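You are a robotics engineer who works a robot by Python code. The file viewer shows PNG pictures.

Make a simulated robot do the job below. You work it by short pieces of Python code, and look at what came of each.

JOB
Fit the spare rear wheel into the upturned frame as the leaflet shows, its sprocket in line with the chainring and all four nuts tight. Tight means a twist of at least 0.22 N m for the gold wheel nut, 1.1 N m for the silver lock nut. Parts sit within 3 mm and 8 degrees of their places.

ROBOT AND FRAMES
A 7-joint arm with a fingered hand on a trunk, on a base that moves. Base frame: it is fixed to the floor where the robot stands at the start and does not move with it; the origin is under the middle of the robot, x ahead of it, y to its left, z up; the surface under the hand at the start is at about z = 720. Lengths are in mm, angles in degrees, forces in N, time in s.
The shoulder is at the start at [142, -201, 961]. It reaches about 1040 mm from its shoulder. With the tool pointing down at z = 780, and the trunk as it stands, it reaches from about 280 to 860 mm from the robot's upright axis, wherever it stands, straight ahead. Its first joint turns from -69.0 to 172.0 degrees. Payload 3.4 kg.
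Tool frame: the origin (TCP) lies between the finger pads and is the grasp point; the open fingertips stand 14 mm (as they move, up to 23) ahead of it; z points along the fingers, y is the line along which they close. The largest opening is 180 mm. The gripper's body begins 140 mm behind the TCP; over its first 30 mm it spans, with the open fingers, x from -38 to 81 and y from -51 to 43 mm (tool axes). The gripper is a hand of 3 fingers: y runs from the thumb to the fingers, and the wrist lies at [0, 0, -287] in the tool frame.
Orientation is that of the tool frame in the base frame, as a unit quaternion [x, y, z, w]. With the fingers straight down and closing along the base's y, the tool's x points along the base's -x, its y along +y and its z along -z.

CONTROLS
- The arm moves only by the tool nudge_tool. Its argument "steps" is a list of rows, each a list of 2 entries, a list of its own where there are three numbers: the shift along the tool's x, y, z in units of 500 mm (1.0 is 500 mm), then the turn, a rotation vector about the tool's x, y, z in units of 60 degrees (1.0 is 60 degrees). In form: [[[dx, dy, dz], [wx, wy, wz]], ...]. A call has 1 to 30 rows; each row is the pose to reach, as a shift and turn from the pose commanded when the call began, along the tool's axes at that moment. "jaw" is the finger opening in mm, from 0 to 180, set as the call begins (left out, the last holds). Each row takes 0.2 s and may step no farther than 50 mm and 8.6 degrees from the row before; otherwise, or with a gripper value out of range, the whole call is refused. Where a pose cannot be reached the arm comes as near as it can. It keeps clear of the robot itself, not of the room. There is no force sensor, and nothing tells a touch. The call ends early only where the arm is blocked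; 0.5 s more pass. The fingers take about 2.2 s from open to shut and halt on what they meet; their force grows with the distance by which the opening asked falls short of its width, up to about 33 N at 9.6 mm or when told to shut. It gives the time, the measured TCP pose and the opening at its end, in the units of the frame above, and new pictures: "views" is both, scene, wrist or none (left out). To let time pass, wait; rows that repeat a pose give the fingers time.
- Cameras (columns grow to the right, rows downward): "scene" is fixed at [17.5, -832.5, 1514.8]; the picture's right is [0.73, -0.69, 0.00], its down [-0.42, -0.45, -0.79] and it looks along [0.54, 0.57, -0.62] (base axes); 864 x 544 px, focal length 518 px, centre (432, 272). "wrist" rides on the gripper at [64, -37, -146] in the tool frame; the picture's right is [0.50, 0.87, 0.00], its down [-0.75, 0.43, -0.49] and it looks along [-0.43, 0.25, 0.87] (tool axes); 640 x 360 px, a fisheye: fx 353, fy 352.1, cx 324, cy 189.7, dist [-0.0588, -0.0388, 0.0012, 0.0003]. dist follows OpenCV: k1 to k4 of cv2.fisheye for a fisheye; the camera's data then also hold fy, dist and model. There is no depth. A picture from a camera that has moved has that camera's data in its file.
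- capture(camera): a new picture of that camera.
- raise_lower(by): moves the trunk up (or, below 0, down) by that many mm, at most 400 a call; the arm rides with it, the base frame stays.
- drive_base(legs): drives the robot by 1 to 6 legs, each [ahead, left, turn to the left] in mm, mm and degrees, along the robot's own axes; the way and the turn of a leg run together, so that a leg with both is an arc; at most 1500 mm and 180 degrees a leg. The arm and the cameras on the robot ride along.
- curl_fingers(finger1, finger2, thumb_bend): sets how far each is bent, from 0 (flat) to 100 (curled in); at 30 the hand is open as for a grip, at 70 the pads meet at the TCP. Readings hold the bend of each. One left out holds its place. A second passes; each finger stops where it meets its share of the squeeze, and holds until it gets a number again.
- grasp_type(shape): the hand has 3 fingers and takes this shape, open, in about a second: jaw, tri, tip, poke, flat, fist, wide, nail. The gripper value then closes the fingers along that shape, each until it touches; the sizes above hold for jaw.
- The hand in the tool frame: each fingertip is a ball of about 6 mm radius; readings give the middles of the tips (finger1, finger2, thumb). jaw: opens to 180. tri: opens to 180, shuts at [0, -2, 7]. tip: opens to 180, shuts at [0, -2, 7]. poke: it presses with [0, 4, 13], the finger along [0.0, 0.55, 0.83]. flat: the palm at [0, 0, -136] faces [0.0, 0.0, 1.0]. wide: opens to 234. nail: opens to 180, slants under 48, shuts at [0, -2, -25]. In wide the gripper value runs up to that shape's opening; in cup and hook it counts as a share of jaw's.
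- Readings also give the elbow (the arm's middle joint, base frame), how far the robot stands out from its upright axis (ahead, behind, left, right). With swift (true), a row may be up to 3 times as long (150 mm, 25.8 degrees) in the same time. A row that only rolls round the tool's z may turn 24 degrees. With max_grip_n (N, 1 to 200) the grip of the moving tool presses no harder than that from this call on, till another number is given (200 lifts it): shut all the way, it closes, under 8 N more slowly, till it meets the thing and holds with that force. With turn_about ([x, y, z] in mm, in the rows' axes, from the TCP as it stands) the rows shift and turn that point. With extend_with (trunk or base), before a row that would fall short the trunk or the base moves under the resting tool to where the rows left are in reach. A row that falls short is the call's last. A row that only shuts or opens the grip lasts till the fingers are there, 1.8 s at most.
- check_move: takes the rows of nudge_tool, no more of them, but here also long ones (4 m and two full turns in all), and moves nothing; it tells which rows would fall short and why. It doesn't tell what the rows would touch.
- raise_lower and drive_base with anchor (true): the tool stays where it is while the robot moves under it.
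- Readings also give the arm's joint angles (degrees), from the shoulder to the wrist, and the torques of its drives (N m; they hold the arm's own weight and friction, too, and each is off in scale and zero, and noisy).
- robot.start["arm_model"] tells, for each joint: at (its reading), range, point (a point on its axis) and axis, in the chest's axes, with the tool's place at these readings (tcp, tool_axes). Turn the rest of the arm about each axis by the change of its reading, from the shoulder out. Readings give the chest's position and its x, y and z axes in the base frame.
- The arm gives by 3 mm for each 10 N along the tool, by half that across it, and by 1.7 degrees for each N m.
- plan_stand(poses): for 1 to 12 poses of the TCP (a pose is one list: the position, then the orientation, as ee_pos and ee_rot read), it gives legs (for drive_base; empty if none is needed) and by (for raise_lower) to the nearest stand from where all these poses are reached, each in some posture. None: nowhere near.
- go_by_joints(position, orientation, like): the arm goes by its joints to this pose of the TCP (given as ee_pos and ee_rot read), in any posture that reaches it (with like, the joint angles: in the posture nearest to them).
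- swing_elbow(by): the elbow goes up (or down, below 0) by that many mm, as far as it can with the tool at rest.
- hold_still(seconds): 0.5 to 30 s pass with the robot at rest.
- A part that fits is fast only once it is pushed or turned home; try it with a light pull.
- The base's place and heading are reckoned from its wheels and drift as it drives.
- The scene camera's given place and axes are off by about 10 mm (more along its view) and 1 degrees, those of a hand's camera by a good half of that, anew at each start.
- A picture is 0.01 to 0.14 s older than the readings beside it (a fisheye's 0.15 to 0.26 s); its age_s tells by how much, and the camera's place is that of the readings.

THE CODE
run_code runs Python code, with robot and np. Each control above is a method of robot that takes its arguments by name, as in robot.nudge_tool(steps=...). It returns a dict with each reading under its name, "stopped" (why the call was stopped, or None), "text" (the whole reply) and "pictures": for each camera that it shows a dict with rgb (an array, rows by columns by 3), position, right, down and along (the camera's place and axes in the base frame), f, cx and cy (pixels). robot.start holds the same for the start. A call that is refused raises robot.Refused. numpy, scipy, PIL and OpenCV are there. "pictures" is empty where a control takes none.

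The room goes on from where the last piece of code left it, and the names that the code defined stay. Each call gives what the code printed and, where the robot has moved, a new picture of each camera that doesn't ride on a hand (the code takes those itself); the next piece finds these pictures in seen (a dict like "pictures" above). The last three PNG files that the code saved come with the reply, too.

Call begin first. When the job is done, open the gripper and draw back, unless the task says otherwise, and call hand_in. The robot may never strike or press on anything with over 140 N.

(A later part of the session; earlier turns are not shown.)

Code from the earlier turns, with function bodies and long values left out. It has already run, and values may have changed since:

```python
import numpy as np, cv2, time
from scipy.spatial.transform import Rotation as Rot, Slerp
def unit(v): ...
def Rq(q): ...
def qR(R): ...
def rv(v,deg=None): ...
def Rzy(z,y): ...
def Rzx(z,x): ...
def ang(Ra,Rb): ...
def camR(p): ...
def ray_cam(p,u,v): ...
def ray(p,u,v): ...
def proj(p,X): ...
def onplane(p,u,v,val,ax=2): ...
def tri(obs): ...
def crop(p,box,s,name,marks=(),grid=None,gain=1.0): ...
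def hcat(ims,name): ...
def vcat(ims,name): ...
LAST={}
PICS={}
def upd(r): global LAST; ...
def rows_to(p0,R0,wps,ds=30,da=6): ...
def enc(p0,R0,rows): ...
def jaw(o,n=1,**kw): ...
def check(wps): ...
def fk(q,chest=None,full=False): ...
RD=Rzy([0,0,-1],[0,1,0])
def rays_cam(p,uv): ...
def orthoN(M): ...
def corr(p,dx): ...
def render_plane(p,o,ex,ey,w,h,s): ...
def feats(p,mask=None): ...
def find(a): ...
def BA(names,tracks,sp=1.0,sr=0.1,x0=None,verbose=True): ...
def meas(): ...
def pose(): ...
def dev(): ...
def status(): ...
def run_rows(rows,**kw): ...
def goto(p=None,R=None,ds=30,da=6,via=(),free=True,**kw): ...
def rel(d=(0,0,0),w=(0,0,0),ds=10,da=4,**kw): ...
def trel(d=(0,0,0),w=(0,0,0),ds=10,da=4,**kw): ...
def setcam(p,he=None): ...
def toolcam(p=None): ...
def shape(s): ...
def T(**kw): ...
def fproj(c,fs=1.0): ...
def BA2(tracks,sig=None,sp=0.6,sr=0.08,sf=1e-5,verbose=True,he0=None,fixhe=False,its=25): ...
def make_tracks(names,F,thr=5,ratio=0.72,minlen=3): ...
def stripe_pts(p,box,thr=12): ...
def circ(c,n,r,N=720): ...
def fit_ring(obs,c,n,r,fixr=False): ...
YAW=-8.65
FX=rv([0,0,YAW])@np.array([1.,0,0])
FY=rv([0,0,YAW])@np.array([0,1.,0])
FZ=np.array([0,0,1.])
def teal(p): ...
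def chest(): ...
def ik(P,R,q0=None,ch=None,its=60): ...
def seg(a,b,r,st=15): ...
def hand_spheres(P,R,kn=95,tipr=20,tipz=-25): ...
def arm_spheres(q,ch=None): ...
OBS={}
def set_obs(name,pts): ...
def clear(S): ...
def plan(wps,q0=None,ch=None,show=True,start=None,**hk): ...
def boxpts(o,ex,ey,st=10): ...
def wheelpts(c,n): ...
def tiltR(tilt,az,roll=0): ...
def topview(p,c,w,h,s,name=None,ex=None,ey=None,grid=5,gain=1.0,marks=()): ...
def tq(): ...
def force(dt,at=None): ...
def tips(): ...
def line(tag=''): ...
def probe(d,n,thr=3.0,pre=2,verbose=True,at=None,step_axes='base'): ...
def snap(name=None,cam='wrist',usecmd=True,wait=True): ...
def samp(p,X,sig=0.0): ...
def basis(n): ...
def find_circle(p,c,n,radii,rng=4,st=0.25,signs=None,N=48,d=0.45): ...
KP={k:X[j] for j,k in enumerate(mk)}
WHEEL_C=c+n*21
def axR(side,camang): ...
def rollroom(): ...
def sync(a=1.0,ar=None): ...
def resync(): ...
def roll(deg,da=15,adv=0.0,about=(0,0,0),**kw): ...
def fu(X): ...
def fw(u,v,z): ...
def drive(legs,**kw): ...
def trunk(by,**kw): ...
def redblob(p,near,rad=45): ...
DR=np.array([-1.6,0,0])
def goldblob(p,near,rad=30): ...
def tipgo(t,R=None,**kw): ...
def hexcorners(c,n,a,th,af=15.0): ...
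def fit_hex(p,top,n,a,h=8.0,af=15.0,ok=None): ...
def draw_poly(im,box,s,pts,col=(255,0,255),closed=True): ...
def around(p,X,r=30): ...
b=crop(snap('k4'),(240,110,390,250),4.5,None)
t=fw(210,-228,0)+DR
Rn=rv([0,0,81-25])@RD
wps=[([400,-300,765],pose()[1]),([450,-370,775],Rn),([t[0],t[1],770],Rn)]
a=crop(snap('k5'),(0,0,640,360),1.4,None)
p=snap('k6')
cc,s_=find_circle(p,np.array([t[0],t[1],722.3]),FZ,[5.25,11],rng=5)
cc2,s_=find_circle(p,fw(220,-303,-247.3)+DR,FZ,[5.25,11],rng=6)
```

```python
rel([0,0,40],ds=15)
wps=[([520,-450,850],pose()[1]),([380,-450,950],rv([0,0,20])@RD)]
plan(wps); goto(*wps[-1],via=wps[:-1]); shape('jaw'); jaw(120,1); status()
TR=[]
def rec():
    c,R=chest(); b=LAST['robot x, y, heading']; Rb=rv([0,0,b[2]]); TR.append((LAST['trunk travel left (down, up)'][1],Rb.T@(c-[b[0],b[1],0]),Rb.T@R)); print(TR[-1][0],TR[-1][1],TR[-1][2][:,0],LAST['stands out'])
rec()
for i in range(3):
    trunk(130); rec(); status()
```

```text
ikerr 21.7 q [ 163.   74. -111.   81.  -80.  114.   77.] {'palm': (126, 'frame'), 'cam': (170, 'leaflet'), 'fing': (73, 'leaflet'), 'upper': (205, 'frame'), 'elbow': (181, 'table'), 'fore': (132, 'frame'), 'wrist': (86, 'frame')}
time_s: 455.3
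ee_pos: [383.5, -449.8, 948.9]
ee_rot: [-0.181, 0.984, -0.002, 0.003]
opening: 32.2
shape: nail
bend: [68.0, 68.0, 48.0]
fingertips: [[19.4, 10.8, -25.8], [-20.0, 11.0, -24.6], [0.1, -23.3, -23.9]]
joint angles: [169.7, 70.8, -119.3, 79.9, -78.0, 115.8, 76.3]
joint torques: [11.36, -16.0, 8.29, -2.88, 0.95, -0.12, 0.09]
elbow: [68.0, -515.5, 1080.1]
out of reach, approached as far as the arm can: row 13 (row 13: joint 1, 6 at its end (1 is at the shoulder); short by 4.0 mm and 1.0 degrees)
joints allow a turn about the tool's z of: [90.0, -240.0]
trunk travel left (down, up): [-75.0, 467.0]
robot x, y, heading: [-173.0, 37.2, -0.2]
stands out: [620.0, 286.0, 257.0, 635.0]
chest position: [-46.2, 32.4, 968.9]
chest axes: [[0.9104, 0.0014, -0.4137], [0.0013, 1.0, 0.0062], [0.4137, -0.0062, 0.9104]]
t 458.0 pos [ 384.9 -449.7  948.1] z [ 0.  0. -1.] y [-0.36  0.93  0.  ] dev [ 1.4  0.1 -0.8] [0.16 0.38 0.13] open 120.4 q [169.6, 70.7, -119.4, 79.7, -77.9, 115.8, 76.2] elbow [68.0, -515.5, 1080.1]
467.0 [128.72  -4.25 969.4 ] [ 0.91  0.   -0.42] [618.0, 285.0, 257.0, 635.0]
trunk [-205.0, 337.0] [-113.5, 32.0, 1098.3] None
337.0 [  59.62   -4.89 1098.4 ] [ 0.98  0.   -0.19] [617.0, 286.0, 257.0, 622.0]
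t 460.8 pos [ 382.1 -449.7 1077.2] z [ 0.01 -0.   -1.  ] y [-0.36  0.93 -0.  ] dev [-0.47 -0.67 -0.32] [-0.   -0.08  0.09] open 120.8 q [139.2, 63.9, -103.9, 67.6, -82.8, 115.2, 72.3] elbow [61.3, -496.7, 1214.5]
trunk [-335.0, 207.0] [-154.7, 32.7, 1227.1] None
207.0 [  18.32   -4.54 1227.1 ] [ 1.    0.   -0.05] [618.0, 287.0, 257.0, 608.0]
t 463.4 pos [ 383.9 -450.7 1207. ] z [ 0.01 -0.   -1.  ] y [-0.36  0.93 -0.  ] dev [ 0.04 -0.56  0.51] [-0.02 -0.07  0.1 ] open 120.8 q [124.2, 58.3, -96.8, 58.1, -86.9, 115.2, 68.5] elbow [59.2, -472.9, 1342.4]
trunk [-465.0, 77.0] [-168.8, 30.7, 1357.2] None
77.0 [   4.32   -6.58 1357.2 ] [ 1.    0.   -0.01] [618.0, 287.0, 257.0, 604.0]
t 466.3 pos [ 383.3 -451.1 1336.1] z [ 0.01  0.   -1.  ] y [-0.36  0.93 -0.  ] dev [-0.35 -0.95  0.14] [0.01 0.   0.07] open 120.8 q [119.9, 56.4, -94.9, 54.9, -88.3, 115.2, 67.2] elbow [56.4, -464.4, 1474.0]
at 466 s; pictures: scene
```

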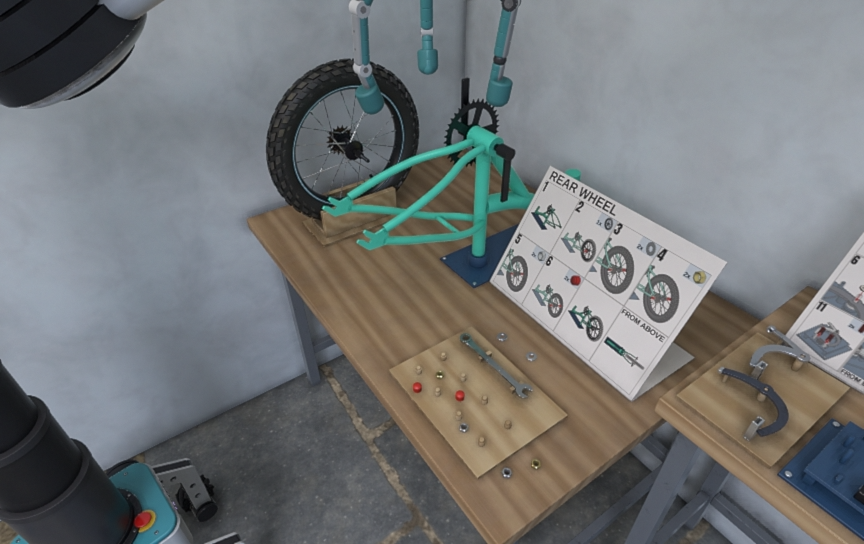

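```python
def chest_at(bx,by,hd,up):
    T_=sorted(TR,key=lambda t:t[0]); xs=[t[0] for t in T_]
    c=np.array([np.interp(up,xs,[t[1][k] for t in T_]) for k in range(3)]); pit=np.interp(up,xs,[np.degrees(np.arcsin(-t[2][2,0])) for t in T_])
    Rb=rv([0,0,hd]); return (np.array([bx,by,0])+Rb@c,Rb@rv([0,pit,0]))
def elbow(by):
    r=upd(robot.swing_elbow(by=by)); sync(); resync(); status(); return r
elbow(170)
Rw=rv([0,0,YAW])@RD
goto([380,-250,1300],Rw); status()
WG=WHEEL_C+[0,0,168+7]; print(WHEEL_C,WG)
for b in [(100,110,0),(120,90,0)]:
    ch=chest_at(*b,77); p0=pose()[0]+[b[0]+173,b[1]-37,0]
    plan([(WG+[0,0,150],Rw),(WG,Rw)],ch=ch,start=(p0,Rw),kn=95,tipz=7,tipr=60)
```

```text
t 468.7 pos [ 384.3 -450.3 1337.2] z [ 0.  0. -1.] y [-0.36  0.93 -0.  ] dev [ 0.35 -0.15  0.18] [ 0.05  0.02 -0.03] open 120.8 q [143.2, 49.0, -145.7, 56.4, -58.3, 98.9, 62.6] elbow [30.2, -442.3, 1557.5]
t 470.7 pos [ 379.9 -250.1 1301.2] z [-0. -0. -1.] y [ 0.16  0.99 -0.  ] dev [-0.08 -0.07  0.9 ] [-0.11  0.01 -0.15] open 120.8 q [134.3, 45.6, -126.3, 78.0, -61.6, 94.5, 122.6] elbow [67.6, -417.9, 1547.3]
[703.92 204.89 943.09] [ 703.92  204.89 1118.09]
ikerr 0.0 q [ 110.    1. -124.   57.  -54.   76.  144.] {'palm': (83, 'wheel'), 'cam': (101, 'wheel'), 'fing': (5, 'wheel'), 'upper': (341, 'frame'), 'elbow': (305, 'frame'), 'fore': (112, 'wall'), 'wrist': (81, 'wall')}
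ikerr 0.0 q [ 111.   -1. -123.   60.  -53.   75.  147.] {'palm': (83, 'wheel'), 'cam': (101, 'wheel'), 'fing': (5, 'wheel'), 'upper': (333, 'frame'), 'elbow': (296, 'frame'), 'fore': (112, 'wall'), 'wrist': (83, 'wall')}
at 471 s; pictures: scene
```

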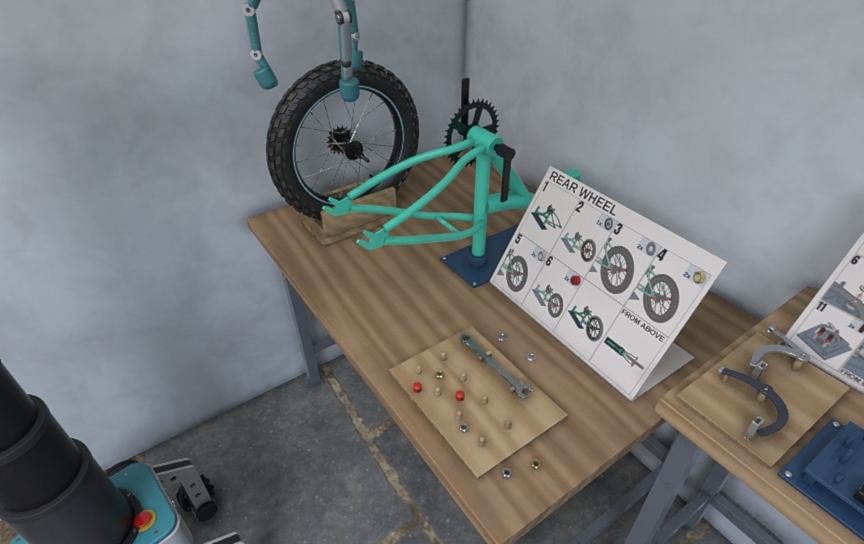

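```python
goto([380,-100,1320],Rw)
drive([[275,70,0]]); status()
goto(WG+[-60,-60,170],Rw); status(); pa=snap('m0')
goto(WG+[0,0,100],Rw,ds=20); status(); pb=snap('m1')
ims=[]
for p in (pa,pb):
    ims.append(crop(p,(0,0,640,360),1.5,None,gain=1.3,marks=list(proj(p,circ(WHEEL_C-FY*21,FY,154.6,90)))+[(*x,(255,255,0)) for x in proj(p,[WHEEL_C+FY*t for t in range(-100,101,10)])]))
hcat(ims,'w.png')
```

```text
base [114.9, 110.3, -0.1] None
t 476.0 pos [ 663.   -30.4 1320.1] z [ 0.  0. -1.] y [0.15 0.99 0.  ] dev [0.02 0.14 0.43] [-0.01 -0.03  0.12] open 120.8 q [132.5, 31.1, -121.7, 77.2, -54.5, 92.0, 135.3] elbow [400.0, -266.2, 1578.0]
t 477.7 pos [ 642.5  144.8 1287.8] z [ 0. -0. -1.] y [0.15 0.99 0.  ] dev [-1.07 -0.07 -0.21] [-0.   -0.06  0.02] open 120.8 q [128.5, 13.2, -118.1, 74.2, -49.7, 85.8, 148.8] elbow [442.2, -155.2, 1584.4]
t 479.9 pos [ 705.   203.6 1217.9] z [ 0.  0. -1.] y [0.15 0.99 0.  ] dev [ 0.81 -0.97 -0.14] [0.   0.   0.02] open 120.8 q [118.4, 1.8, -120.4, 57.4, -50.7, 83.6, 144.3] elbow [479.6, -76.7, 1526.8]
at 480 s; pictures: scene, w.png
```

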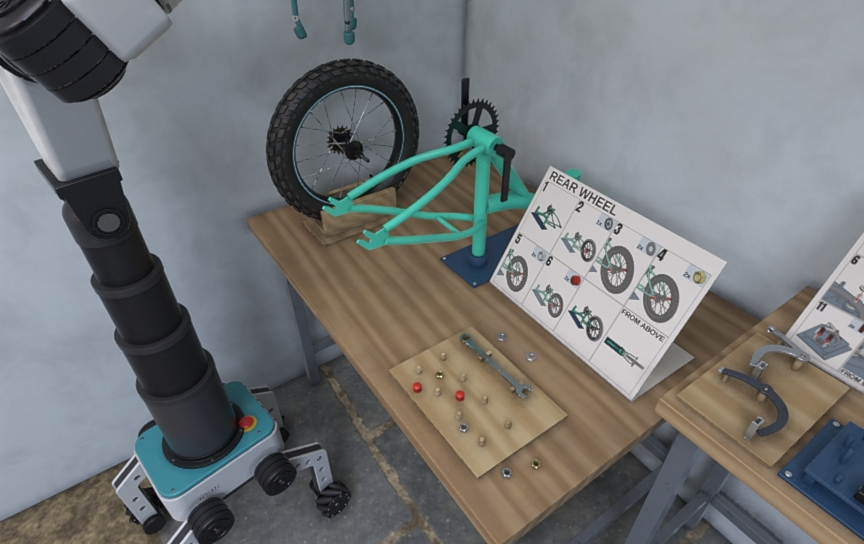

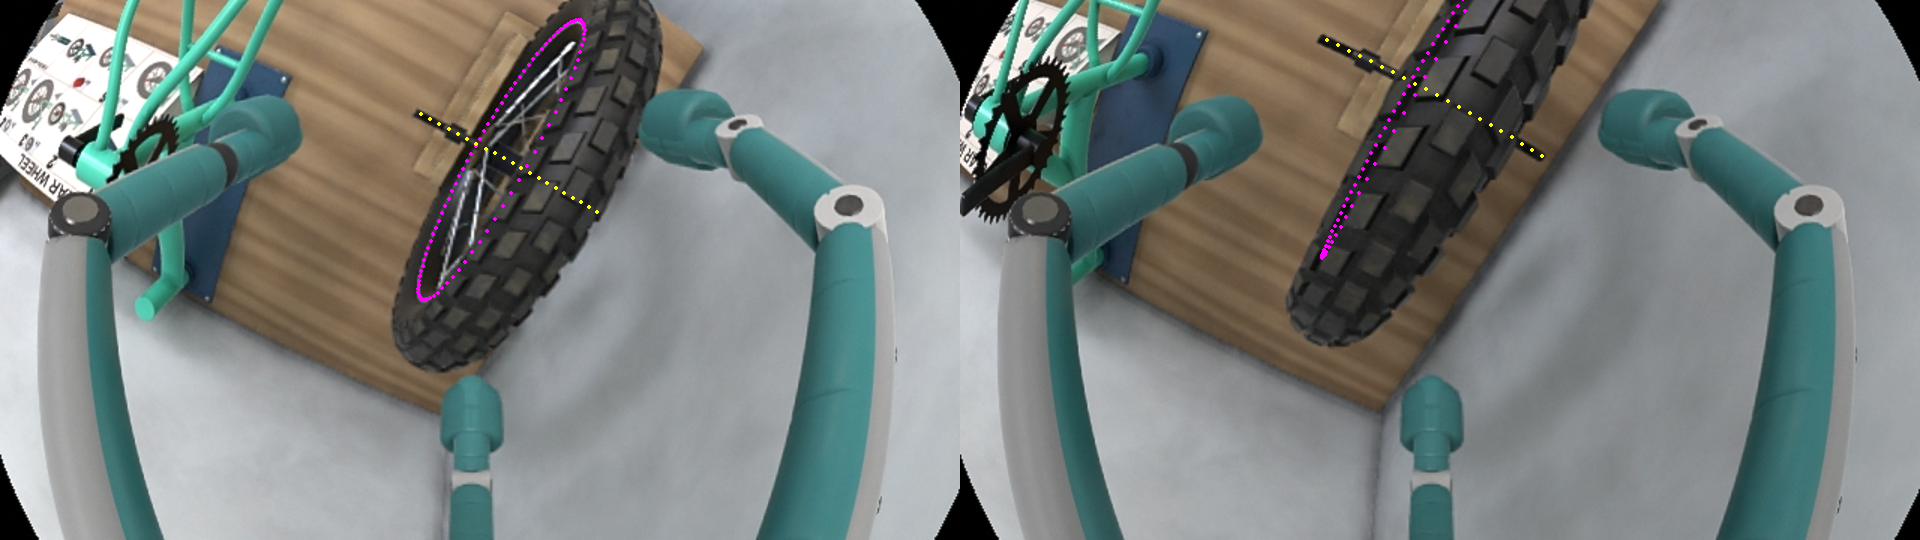

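```python
def axview(p,c,n,w,h,s,gain=2.0,grid=10):
    n=unit(n); e=unit(np.cross(p['position']-c,n)); return topview(p,np.array(c,float),w,h,s,ex=n,ey=e,grid=grid,gain=gain)
a=axview(pa,WHEEL_C,FY,240,70,7); b=axview(pb,WHEEL_C,FY,240,70,7); c_=axview(PICS['b4'],WHEEL_C,FY,240,70,7)
vcat([a,b,c_],'c1.png')
topview(pb,WHEEL_C+[0,0,183],100,100,8,'c2.png',ex=FY,ey=FX,grid=10,gain=1.6)
```

```text
at 480 s; pictures: c1.png, c2.png
```

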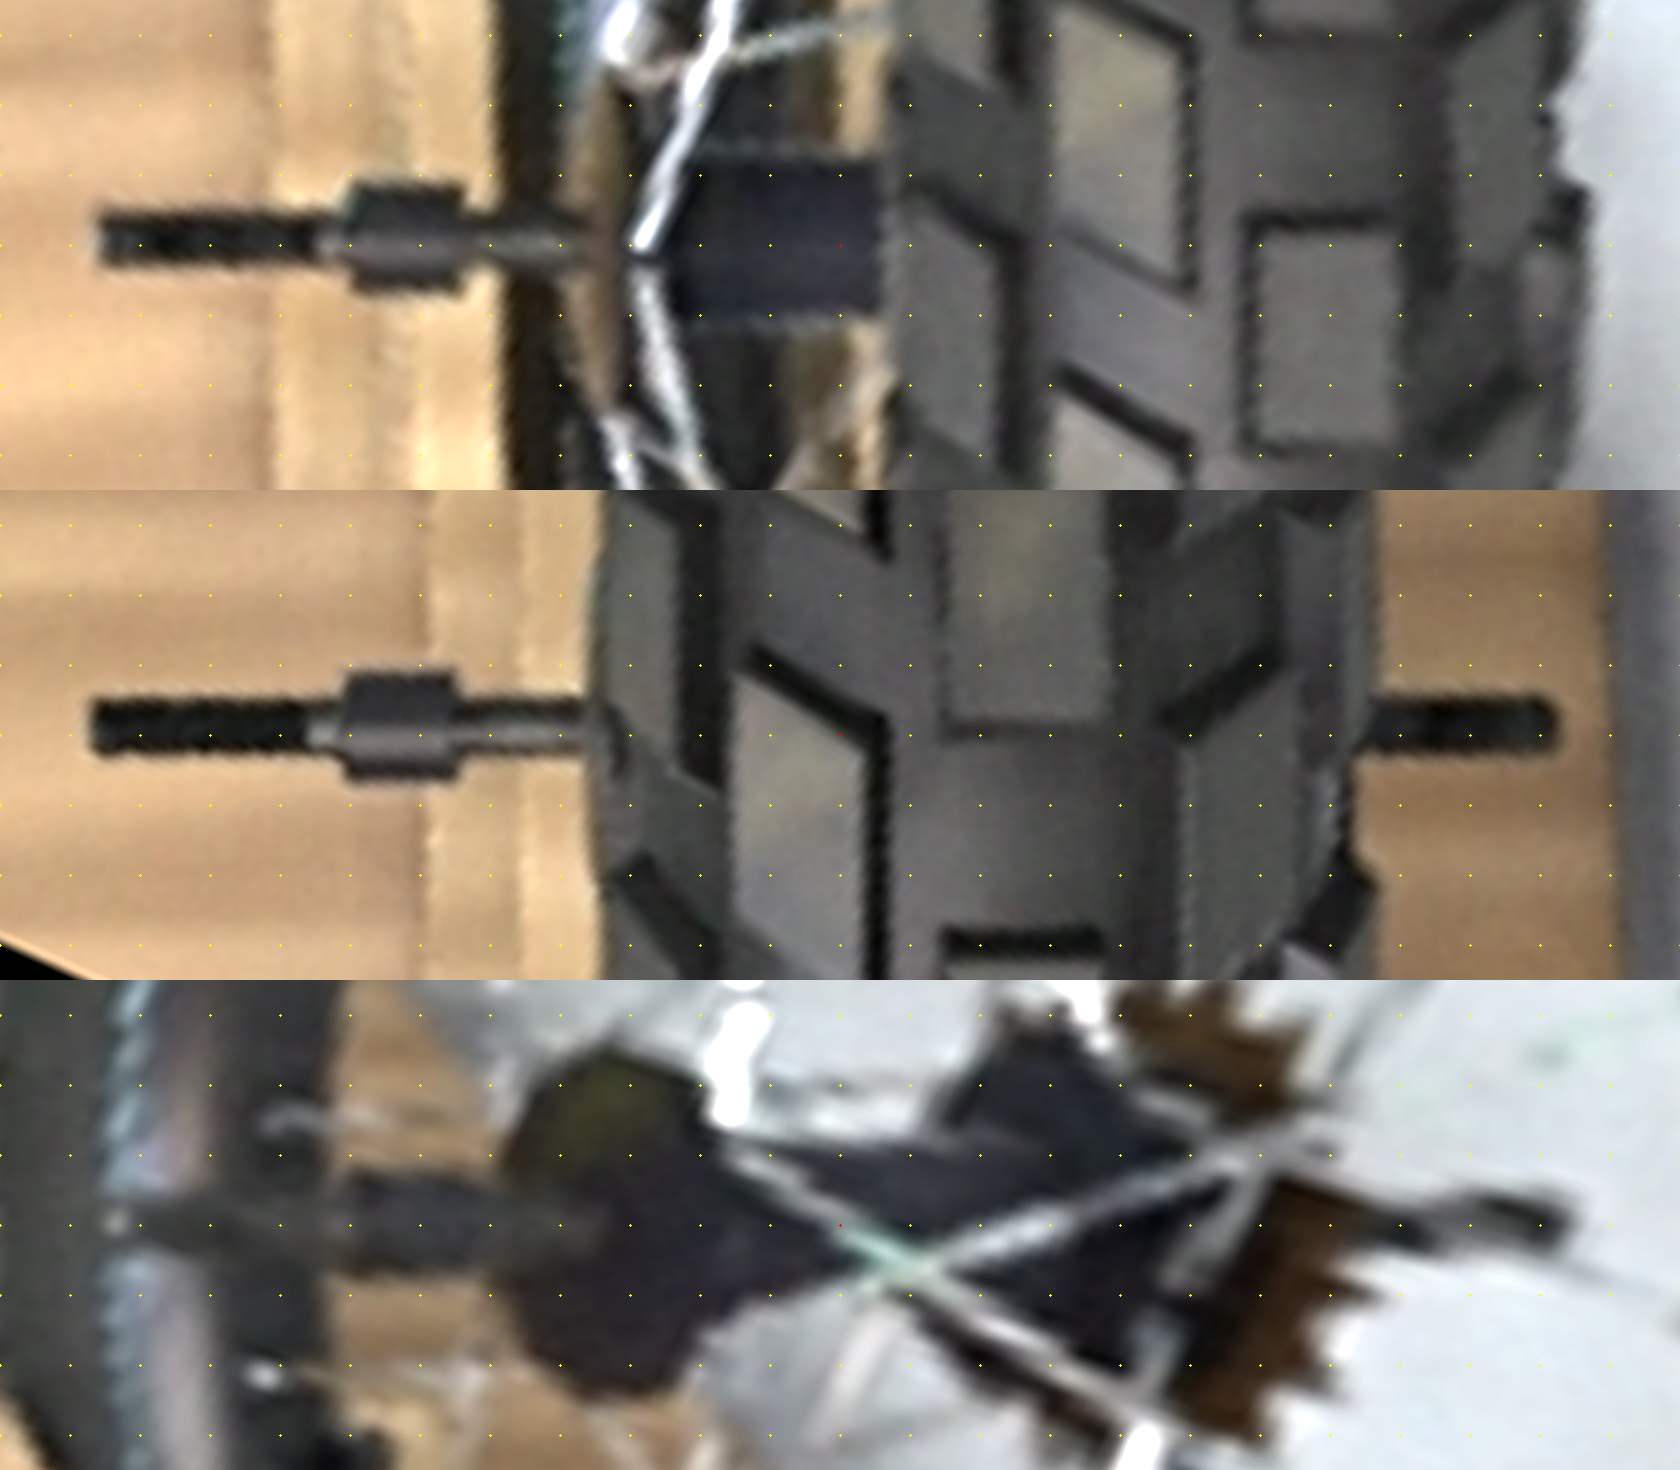

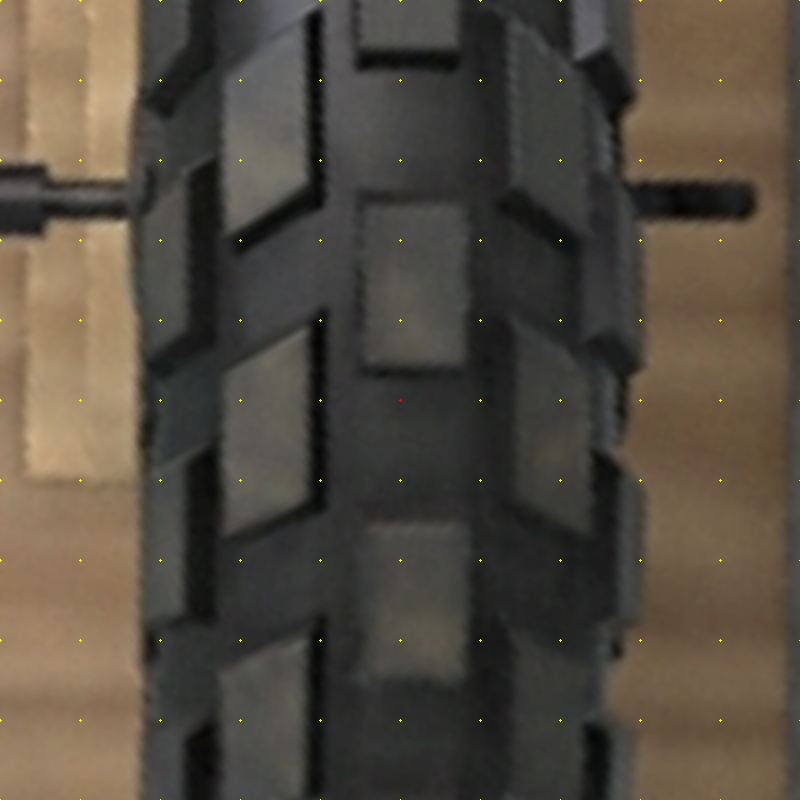

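```python
WHEEL_C=WHEEL_C-FY*2.0
WG=WHEEL_C+FY*10.5+[0,0,165+7]
goto(WG+[0,0,70],Rw,jaw=150,ds=15,free=False); t0=tq()
goto(WG,Rw,ds=8,free=False); print(force(tq()-t0)); status()
p=snap('m2'); q=snap(cam='scene'); crop(p,(0,0,640,360),2,'w.png',gain=1.3); crop(q,(260,0,440,160),5,'s.png')
```

```text
[ 0.13  0.08 -0.42]
t 484.2 pos [ 704.   213.5 1115.7] z [ 0.  0. -1.] y [0.15 0.99 0.  ] dev [-1.2   0.21  0.61] [ 0.11 -0.12  0.05] open 152.0 q [111.1, 0.9, -122.9, 60.4, -54.8, 74.7, 147.2] elbow [498.5, -71.0, 1479.7]
at 485 s; pictures: scene, w.png, s.png
```

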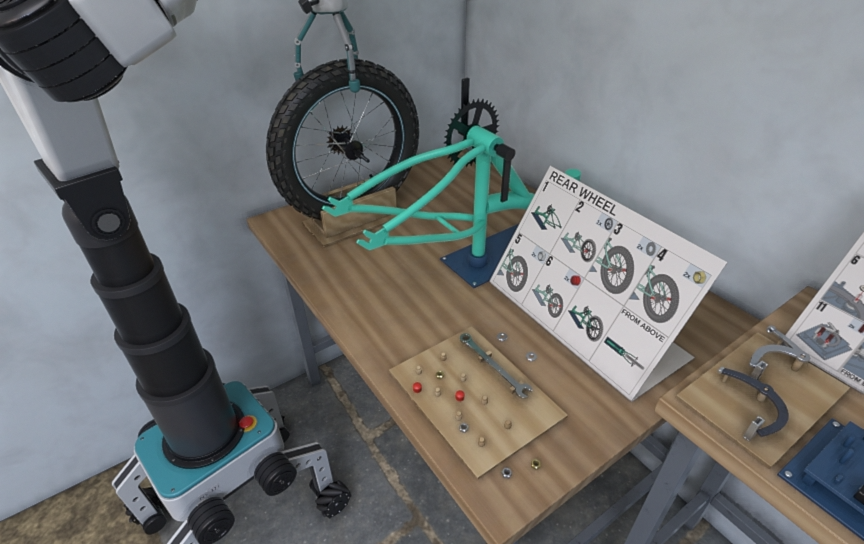

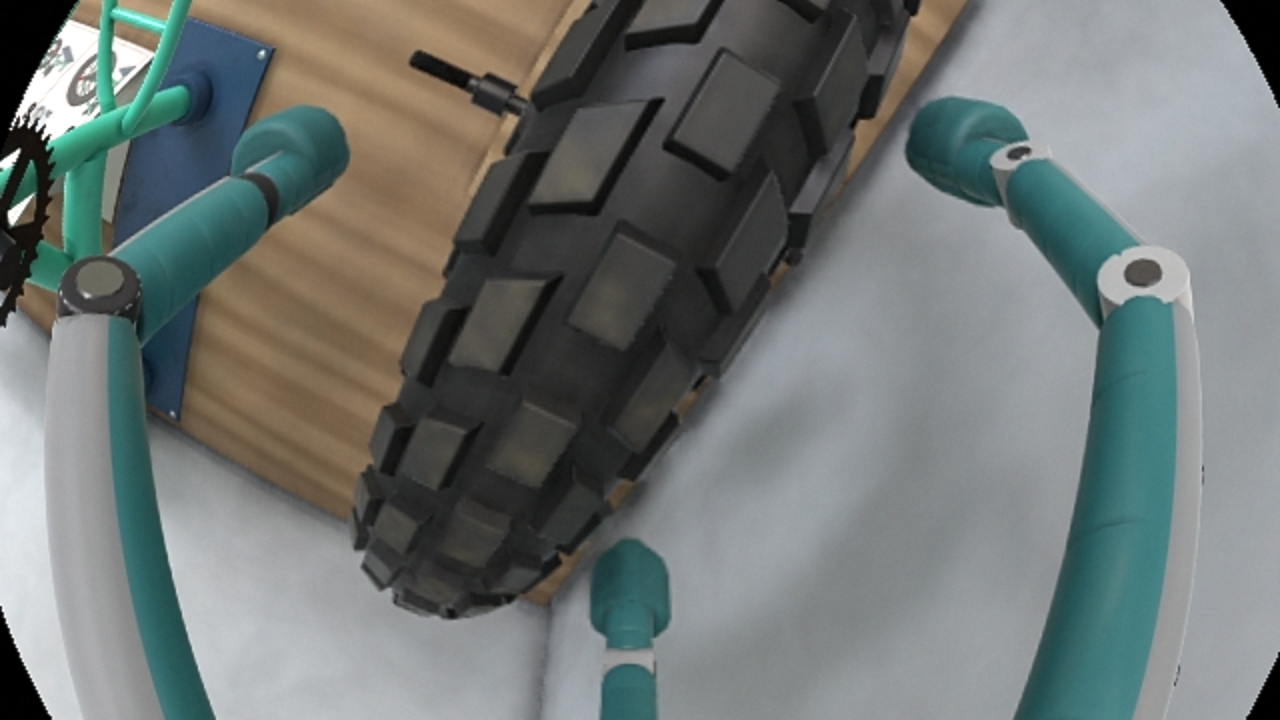

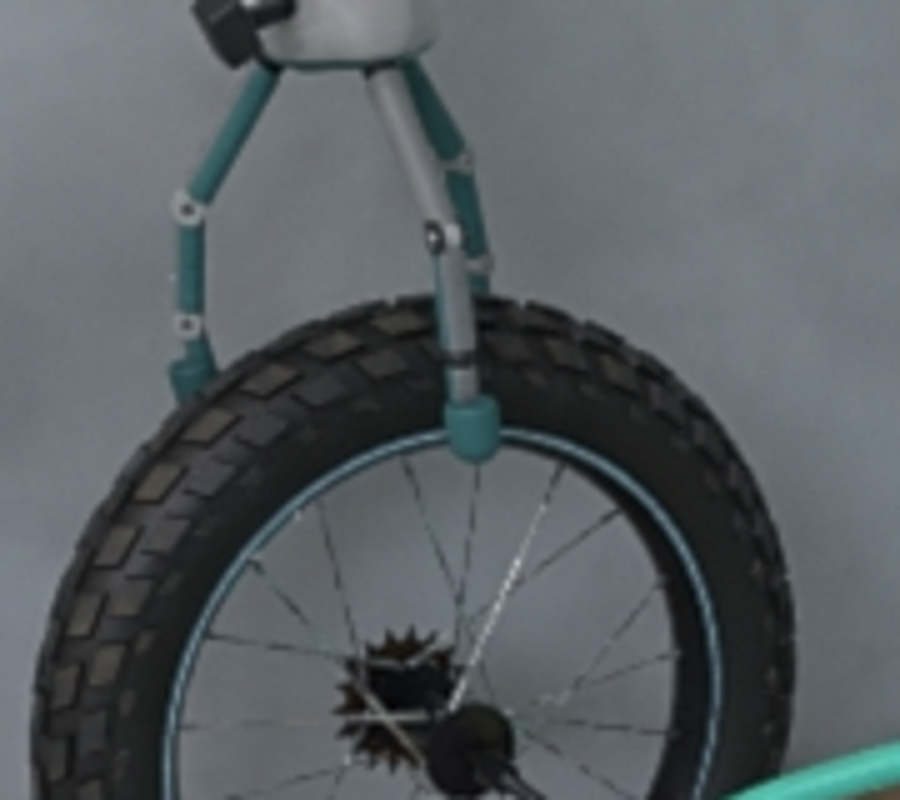

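```python
t00=tq(); jaw(90,2,max_grip_n=200); line(); jaw(0,3); line(); print(force(tq()-t00)); a=crop(snap('m3'),(100,0,540,330),2,None,gain=1.3)
for i in range(3):
    rel([0,0,6],ds=3); line(); print(force(tq()-t00))
b=crop(snap('m4'),(100,0,540,330),2,None,gain=1.3); hcat([a,b],'w.png')
```

```text
cmd [ 705.2   213.29 1115.09] dev [-1.    0.41  0.81] tq [24.62  1.56  7.03 -5.4   1.1   0.    0.09] tips [ 44.7  25.6   6.1 -45.3  26.1   6.6  -0.3 -52.2   8.4] o 90.4
 cmd [ 705.2   213.29 1115.09] dev [-0.9   0.51  0.71] tq [24.91  1.47  6.66 -5.81  1.02  0.16  0.02] tips [ 31.6  19.6   8.3 -31.2  17.7   8.4  -0.2 -48.    8. ] o 70.4
[ 0.02  0.72 -0.28]
 cmd [ 705.2   213.29 1121.09] dev [ 1.    0.31 -1.39] tq [27.67  2.83  8.71 -6.91  1.46  0.33  0.03] tips [ 21.2  13.2   8.1 -19.8  12.8   9.2  -0.5 -55.2   7.2] o 62.0
[ 0.58  1.05 -6.25]
 cmd [ 705.2   213.29 1127.09] dev [-0.2   0.91 -2.99] tq [28.48  4.24  7.92 -6.4   1.01  0.92  0.07] tips [ 14.9  10.5   8.6 -12.6  10.3  11.   -0.1 -59.    7.1] o 56.4
[ 0.9   3.58 -6.68]
 cmd [ 705.2   213.29 1133.09] dev [ 0.8   0.81 -5.19] tq [30.95  4.99  9.21 -8.52  1.05  0.83  0.09] tips [  6.5  10.4   8.5  -4.7   9.    8.    0.3 -58.2   5.4] o 49.9
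[ -0.24   4.04 -11.84]
at 492 s; pictures: scene, w.png
```

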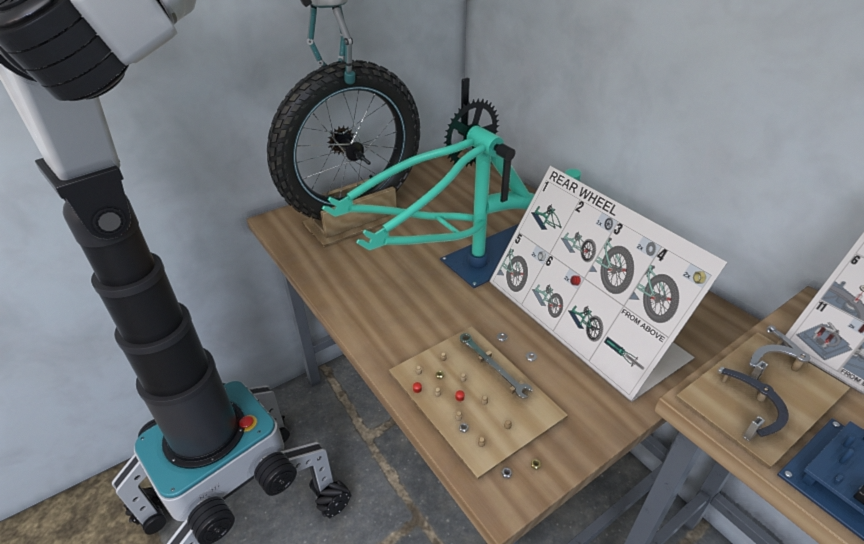

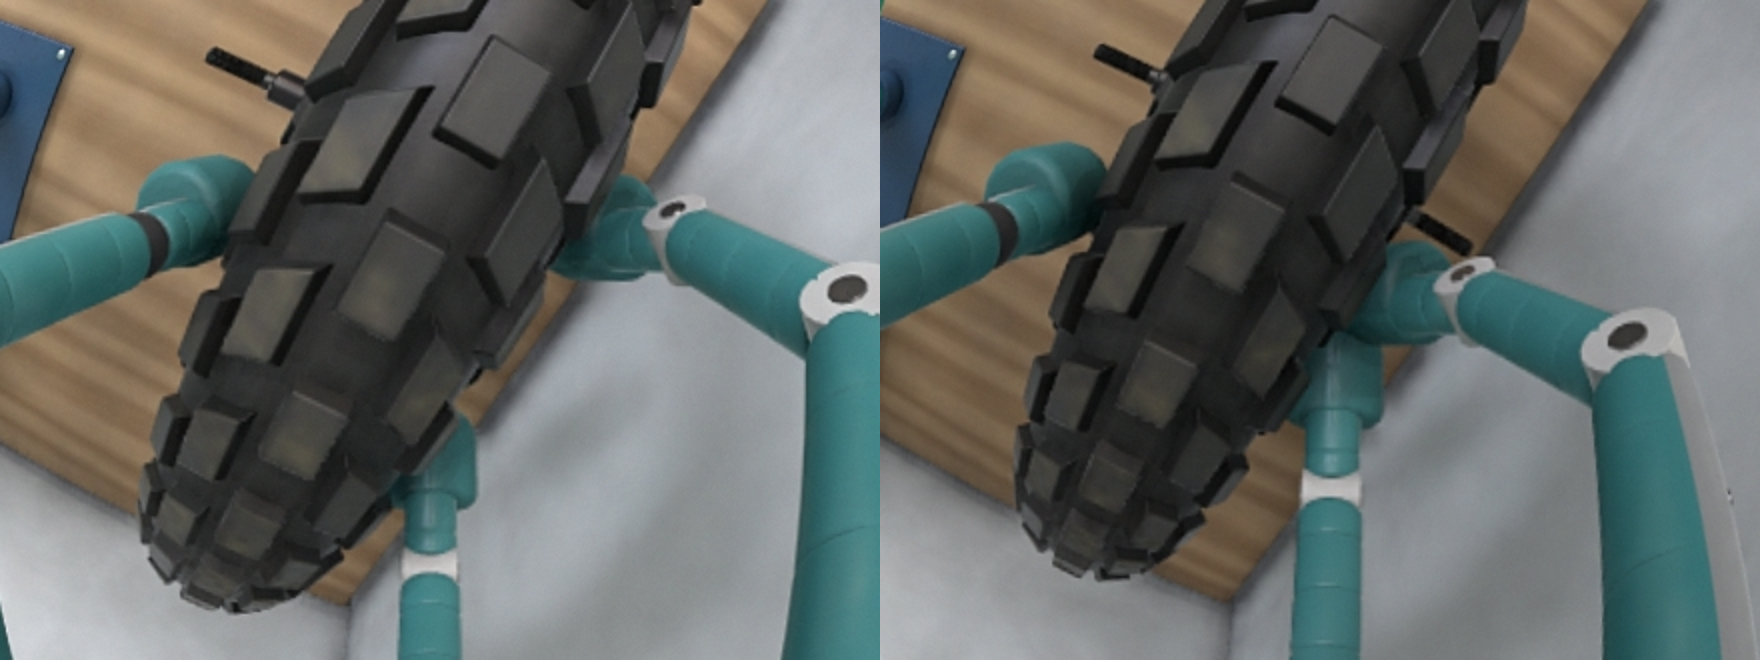

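```python
rel([0,0,-18],ds=3); jaw(75,3); line(); jaw(110,3); line()
p=snap('m5'); crop(p,(100,0,540,330),2.5,'w.png',gain=1.3,marks=[(*x,(255,255,0)) for x in proj(p,[WHEEL_C+FY*t for t in (-104.7,-68.5,-52,104.7)])]); print(force(tq()-t00))
```

```text
cmd [ 705.2   213.29 1115.09] dev [ 0.5  -0.19 -0.79] tq [26.46  2.28  8.17 -6.51  1.38  0.11  0.02] tips [ 33.5  24.6   7.3 -33.4  22.7   7.4   0.4 -41.1   6.9] o 70.2
 cmd [ 705.2   213.29 1115.09] dev [-0.2   0.51  0.21] tq [24.38  1.7   7.12 -5.48  1.08  0.    0.1 ] tips [ 53.   30.9   7.  -53.7  31.2   6.3  -0.8 -61.5   7.6] o 109.4
[-0.11  0.05  0.22]
at 498 s; pictures: scene, w.png
```

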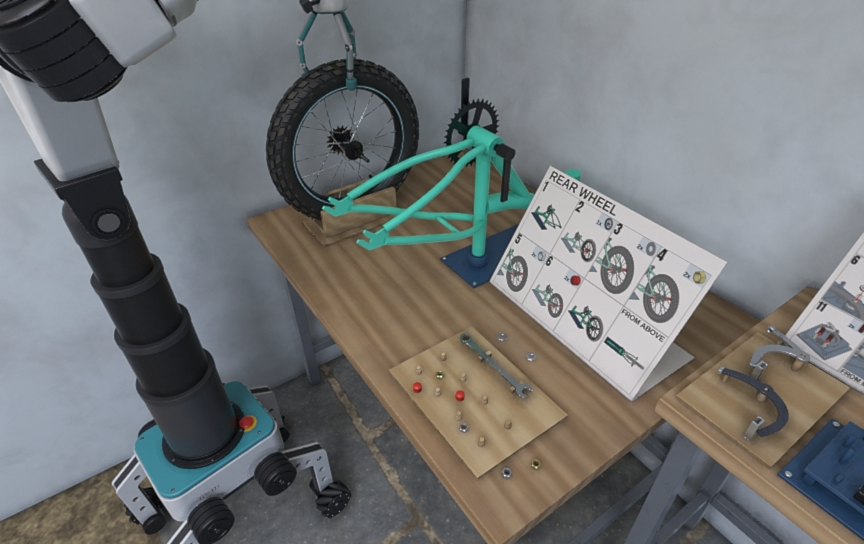

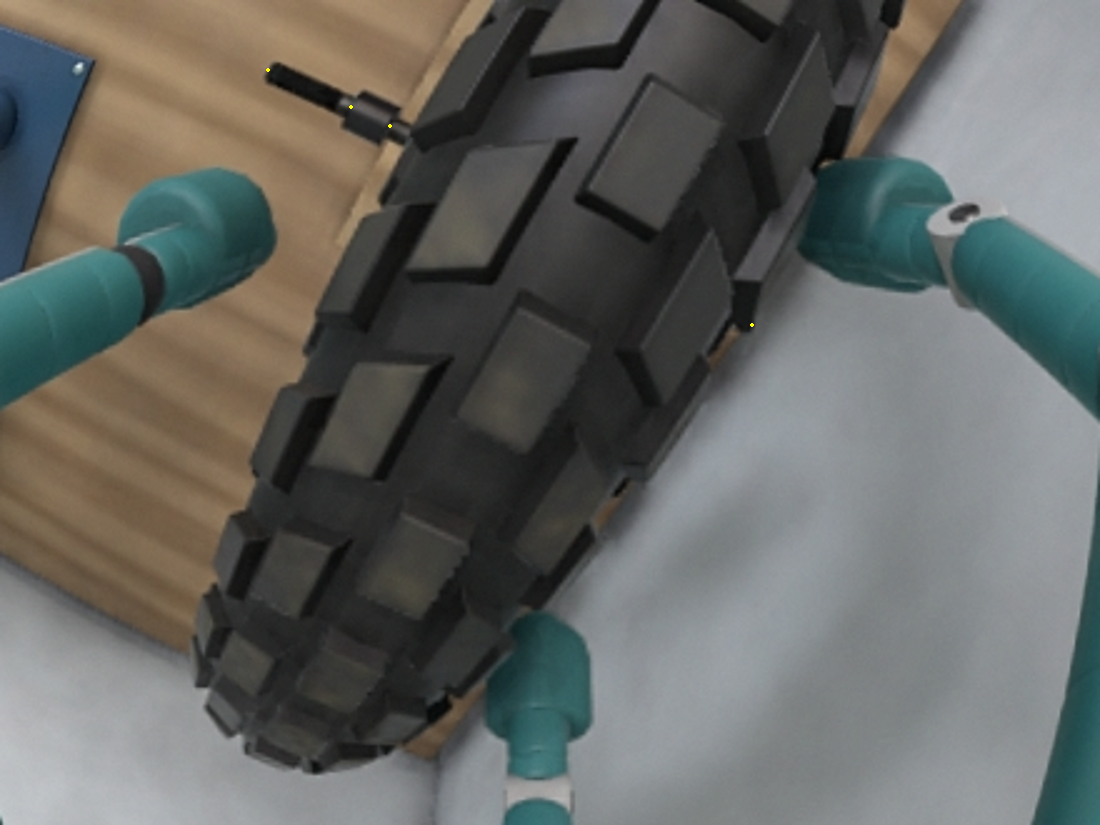

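```python
jaw(80,2); line(); jaw(60,4); line(); print(force(tq()-t00),LAST['bend'])
for i in range(4):
    rel([0,0,6],ds=3); line(); print(force(tq()-t00))
p=snap('m6'); line(); crop(p,(100,0,540,330),2.5,'w.png',gain=1.3)
```

```text
cmd [ 705.2   213.29 1115.09] dev [-0.2   0.71  0.21] tq [24.62  2.05  7.   -5.34  1.07  0.03  0.05] tips [ 39.2  23.    6.5 -40.2  23.    6.6   0.  -46.    6.6] o 79.8
 cmd [ 705.2   213.29 1115.09] dev [-0.5   0.11 -2.29] tq [29.84  3.34  9.86 -7.83  1.65 -0.23  0.01] tips [ 10.7  18.3   2.7 -13.1  18.5   4.    0.3 -40.8   6. ] o 56.1
[-0.85 -0.37 -9.2 ] [66.0, 64.0, 53.0]
 cmd [ 705.2   213.29 1121.09] dev [ 1.3  -0.99 -6.59] tq [33.93  3.86 12.31 -8.58  2.07  0.16  0.12] tips [ 18.8  19.1   4.9 -19.   18.9   4.5   0.3 -42.6   5.6] o 60.8
[  0.13   0.67 -16.43]
 cmd [ 705.2   213.29 1127.09] dev [ 1.6   1.71 -5.89] tq [34.25  4.25 12.82 -9.78  2.29  0.2   0.03] tips [ 21.2  19.9   6.  -20.6  18.9   6.1   0.1 -45.7   7.3] o 62.1
[  0.26   0.71 -18.71]
 cmd [ 705.2   213.29 1133.09] dev [ 0.7  -0.59  0.41] tq [34.87  4.06 12.39 -9.69  2.4   0.15  0.01] tips [ 21.2  19.9   6.  -20.6  18.9   6.1   0.1 -45.7   7.3] o 62.3
[  0.36   0.39 -19.03]
 cmd [ 705.2   213.29 1139.09] dev [ 1.1  -0.29  0.71] tq [34.76  4.61 13.03 -9.24  2.18  0.15  0.11] tips [ 21.2  19.9   6.  -20.6  18.9   6.1   0.1 -45.7   7.3] o 62.5
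[  0.02   0.68 -18.4 ]
 cmd [ 705.2   213.29 1139.09] dev [ 1.1  -0.29  0.81] tq [34.03  4.38 12.8  -9.95  2.31  0.24  0.01] tips [ 21.2  19.9   6.  -20.6  18.9   6.1   0.1 -45.7   7.3] o 62.5
at 506 s; pictures: scene, w.png
```

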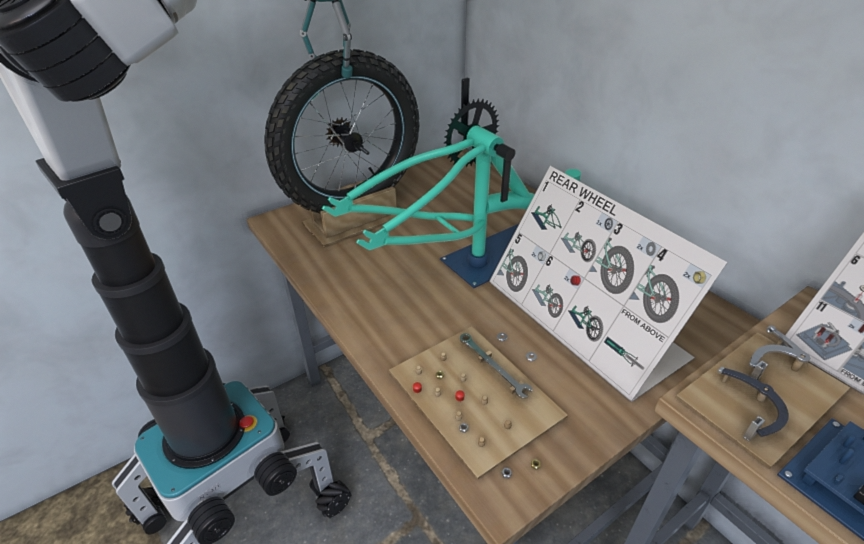

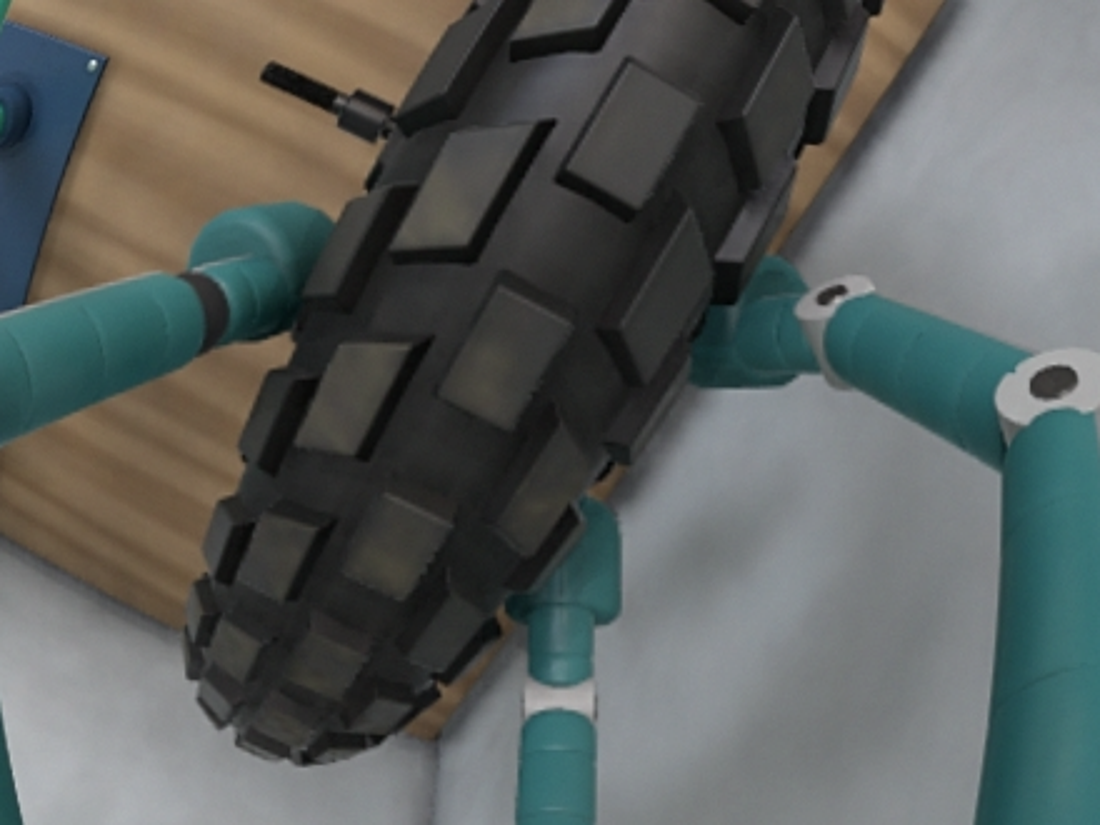

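```python
jaw(56,4); line()
rel([0,0,15],ds=8); line(); rel([0,0,-15],ds=8); line(); upd(robot.hold_still(seconds=3)); line()
p=snap('m7'); hcat([crop(PICS['m6'],(100,0,540,330),2,None,gain=1.3),crop(p,(100,0,540,330),2,None,gain=1.3)],'w.png')
```

```text
cmd [ 705.2   213.29 1139.09] dev [ 1.1  -0.19  0.81] tq [34.76  4.62 12.47 -9.2   2.25  0.12  0.07] tips [ 18.6  19.7   4.9 -18.6  18.7   5.6   0.4 -43.9   7.1] o 60.6
 cmd [ 705.2   213.29 1154.09] dev [-0.6  -0.39  1.01] tq [ 34.58   3.69  12.72 -10.04   2.41   0.36   0.06] tips [ 17.5  20.    4.4 -18.6  18.7   5.6   0.4 -43.9   7.1] o 60.7
 cmd [ 705.2   213.29 1139.09] dev [-2.7  -0.79  1.11] tq [34.05  4.21 12.48 -9.13  2.2   0.14  0.08] tips [ 17.5  20.    4.4 -18.6  18.7   5.6   0.4 -43.9   7.1] o 60.7
 cmd [ 705.2   213.29 1139.09] dev [-2.7  -0.79  1.51] tq [34.19  4.17 12.62 -9.72  2.32  0.25  0.05] tips [ 17.5  20.    4.4 -18.6  18.7   5.6   0.4 -43.9   7.1] o 60.7
at 513 s; pictures: scene, w.png
```

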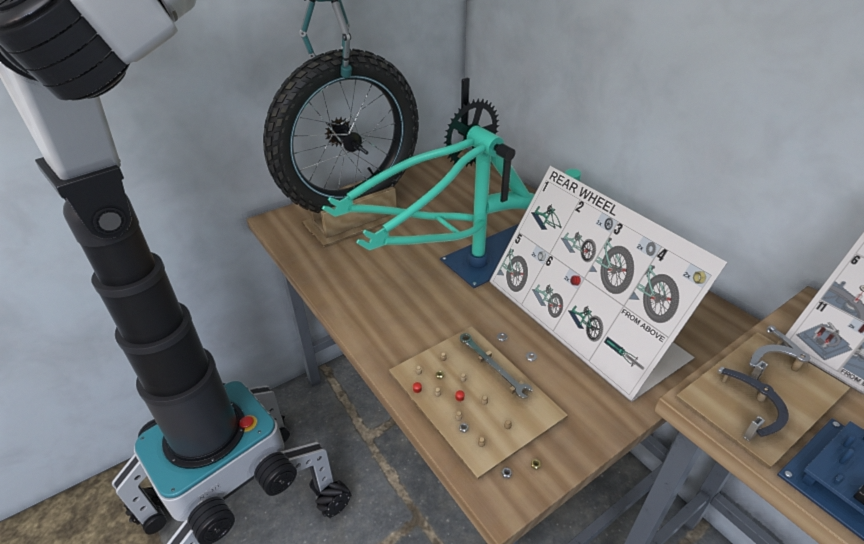

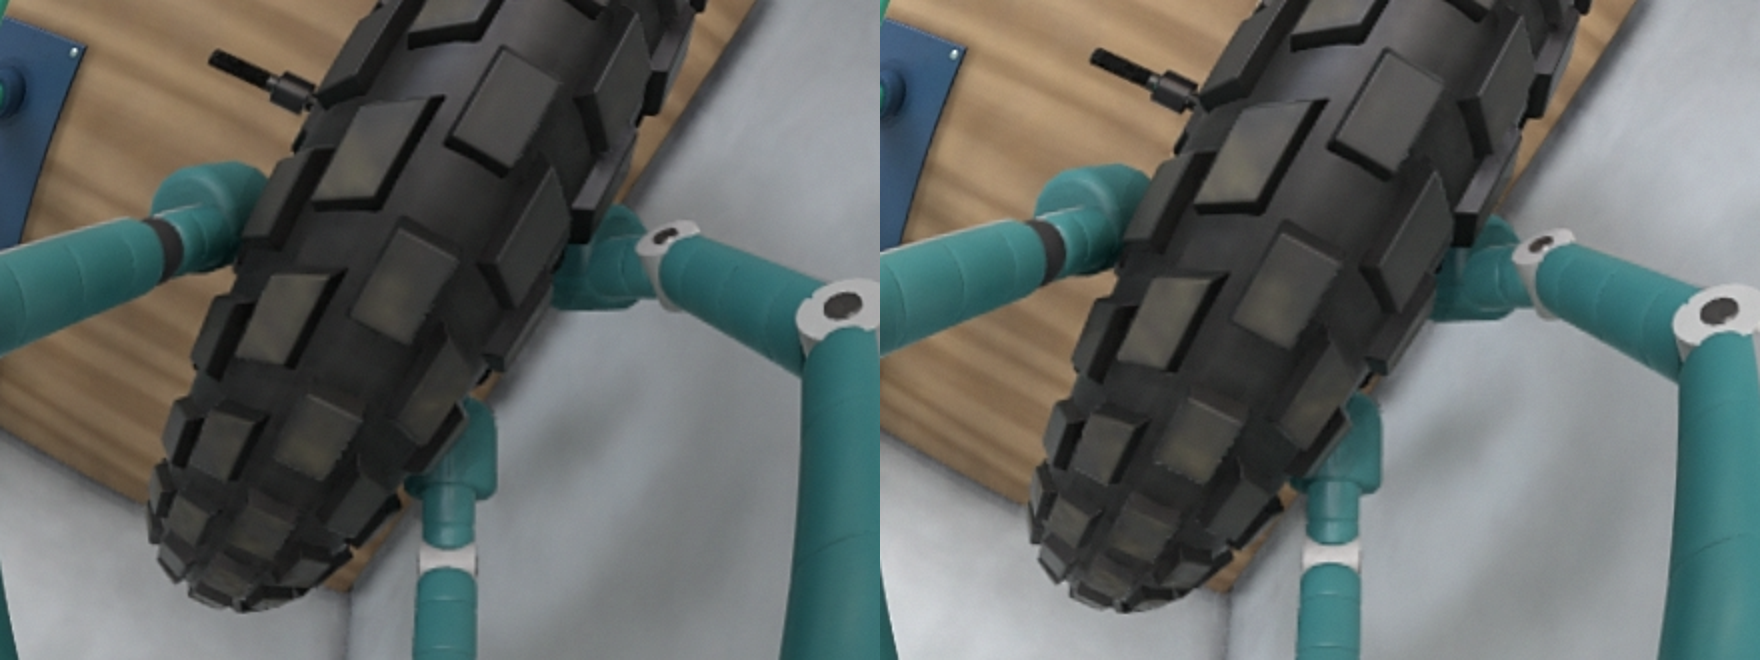

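```python
def smooth(p=None,R=None,vmax=12,n=None,**kw):
    p0,R0=pose(); p=p0 if p is None else np.array(p,float); R=R0 if R is None else R
    w=Rot.from_matrix(R0.T@R).as_rotvec(degrees=True)
    n=n or int(np.clip(np.ceil(max(np.linalg.norm(p-p0)/vmax,np.linalg.norm(w)/1.5)*1.57),4,30))
    s=(1-np.cos(np.pi*np.arange(1,n+1)/n))/2
    return run_rows([(p0+(p-p0)*t,R0@rv(w*t)) for t in s],**kw)
del OBS['wheel']
smooth(pose()[0]*[1,1,0]+[0,0,1238],vmax=9); line(); a=crop(snap(cam='scene'),(240,0,440,260),3,None)
smooth(pose()[0]-FX*130); line()
drive([[-140,0,0]],anchor=True); line(); status()
p=snap('m8'); hcat([a,crop(p,(100,0,540,330),2,None,gain=1.3)],'w.png')
```

```text
cmd [ 705.2   213.29 1238.  ] dev [0.7  0.21 0.8 ] tq [ 33.55   4.57  11.4  -10.83   2.43   0.22   0.02] tips [ 17.5  20.    4.4 -17.1  19.6   5.1   0.4 -43.9   7.1] o 60.7
 cmd [ 576.68  232.84 1238.  ] dev [-0.28 -0.04  0.5 ] tq [ 28.41   7.06  13.14 -10.03   2.39   0.17   0.1 ] tips [ 17.5  20.    4.4 -17.1  19.6   5.1   0.4 -43.9   7.1] o 60.7
base [-31.9, 110.3, 0.2] None
 cmd [ 573.27  233.58 1238.59] dev [-0.07 -0.08  0.61] tq [ 34.37   5.58  10.52 -11.13   2.43   0.19   0.04] tips [ 17.5  20.    4.4 -17.1  19.6   5.1   0.4 -43.9   7.1] o 60.7
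t 525.1 pos [ 573.2  233.5 1239.2] z [-0.01  0.   -1.  ] y [0.15 0.99 0.  ] dev [-0.07 -0.08  0.61] [0.09 0.04 0.01] open 60.7 q [117.5, -3.6, -119.4, 47.7, -49.5, 88.1, 141.9] elbow [336.4, -41.4, 1522.5]
at 525 s; pictures: scene, w.png
```

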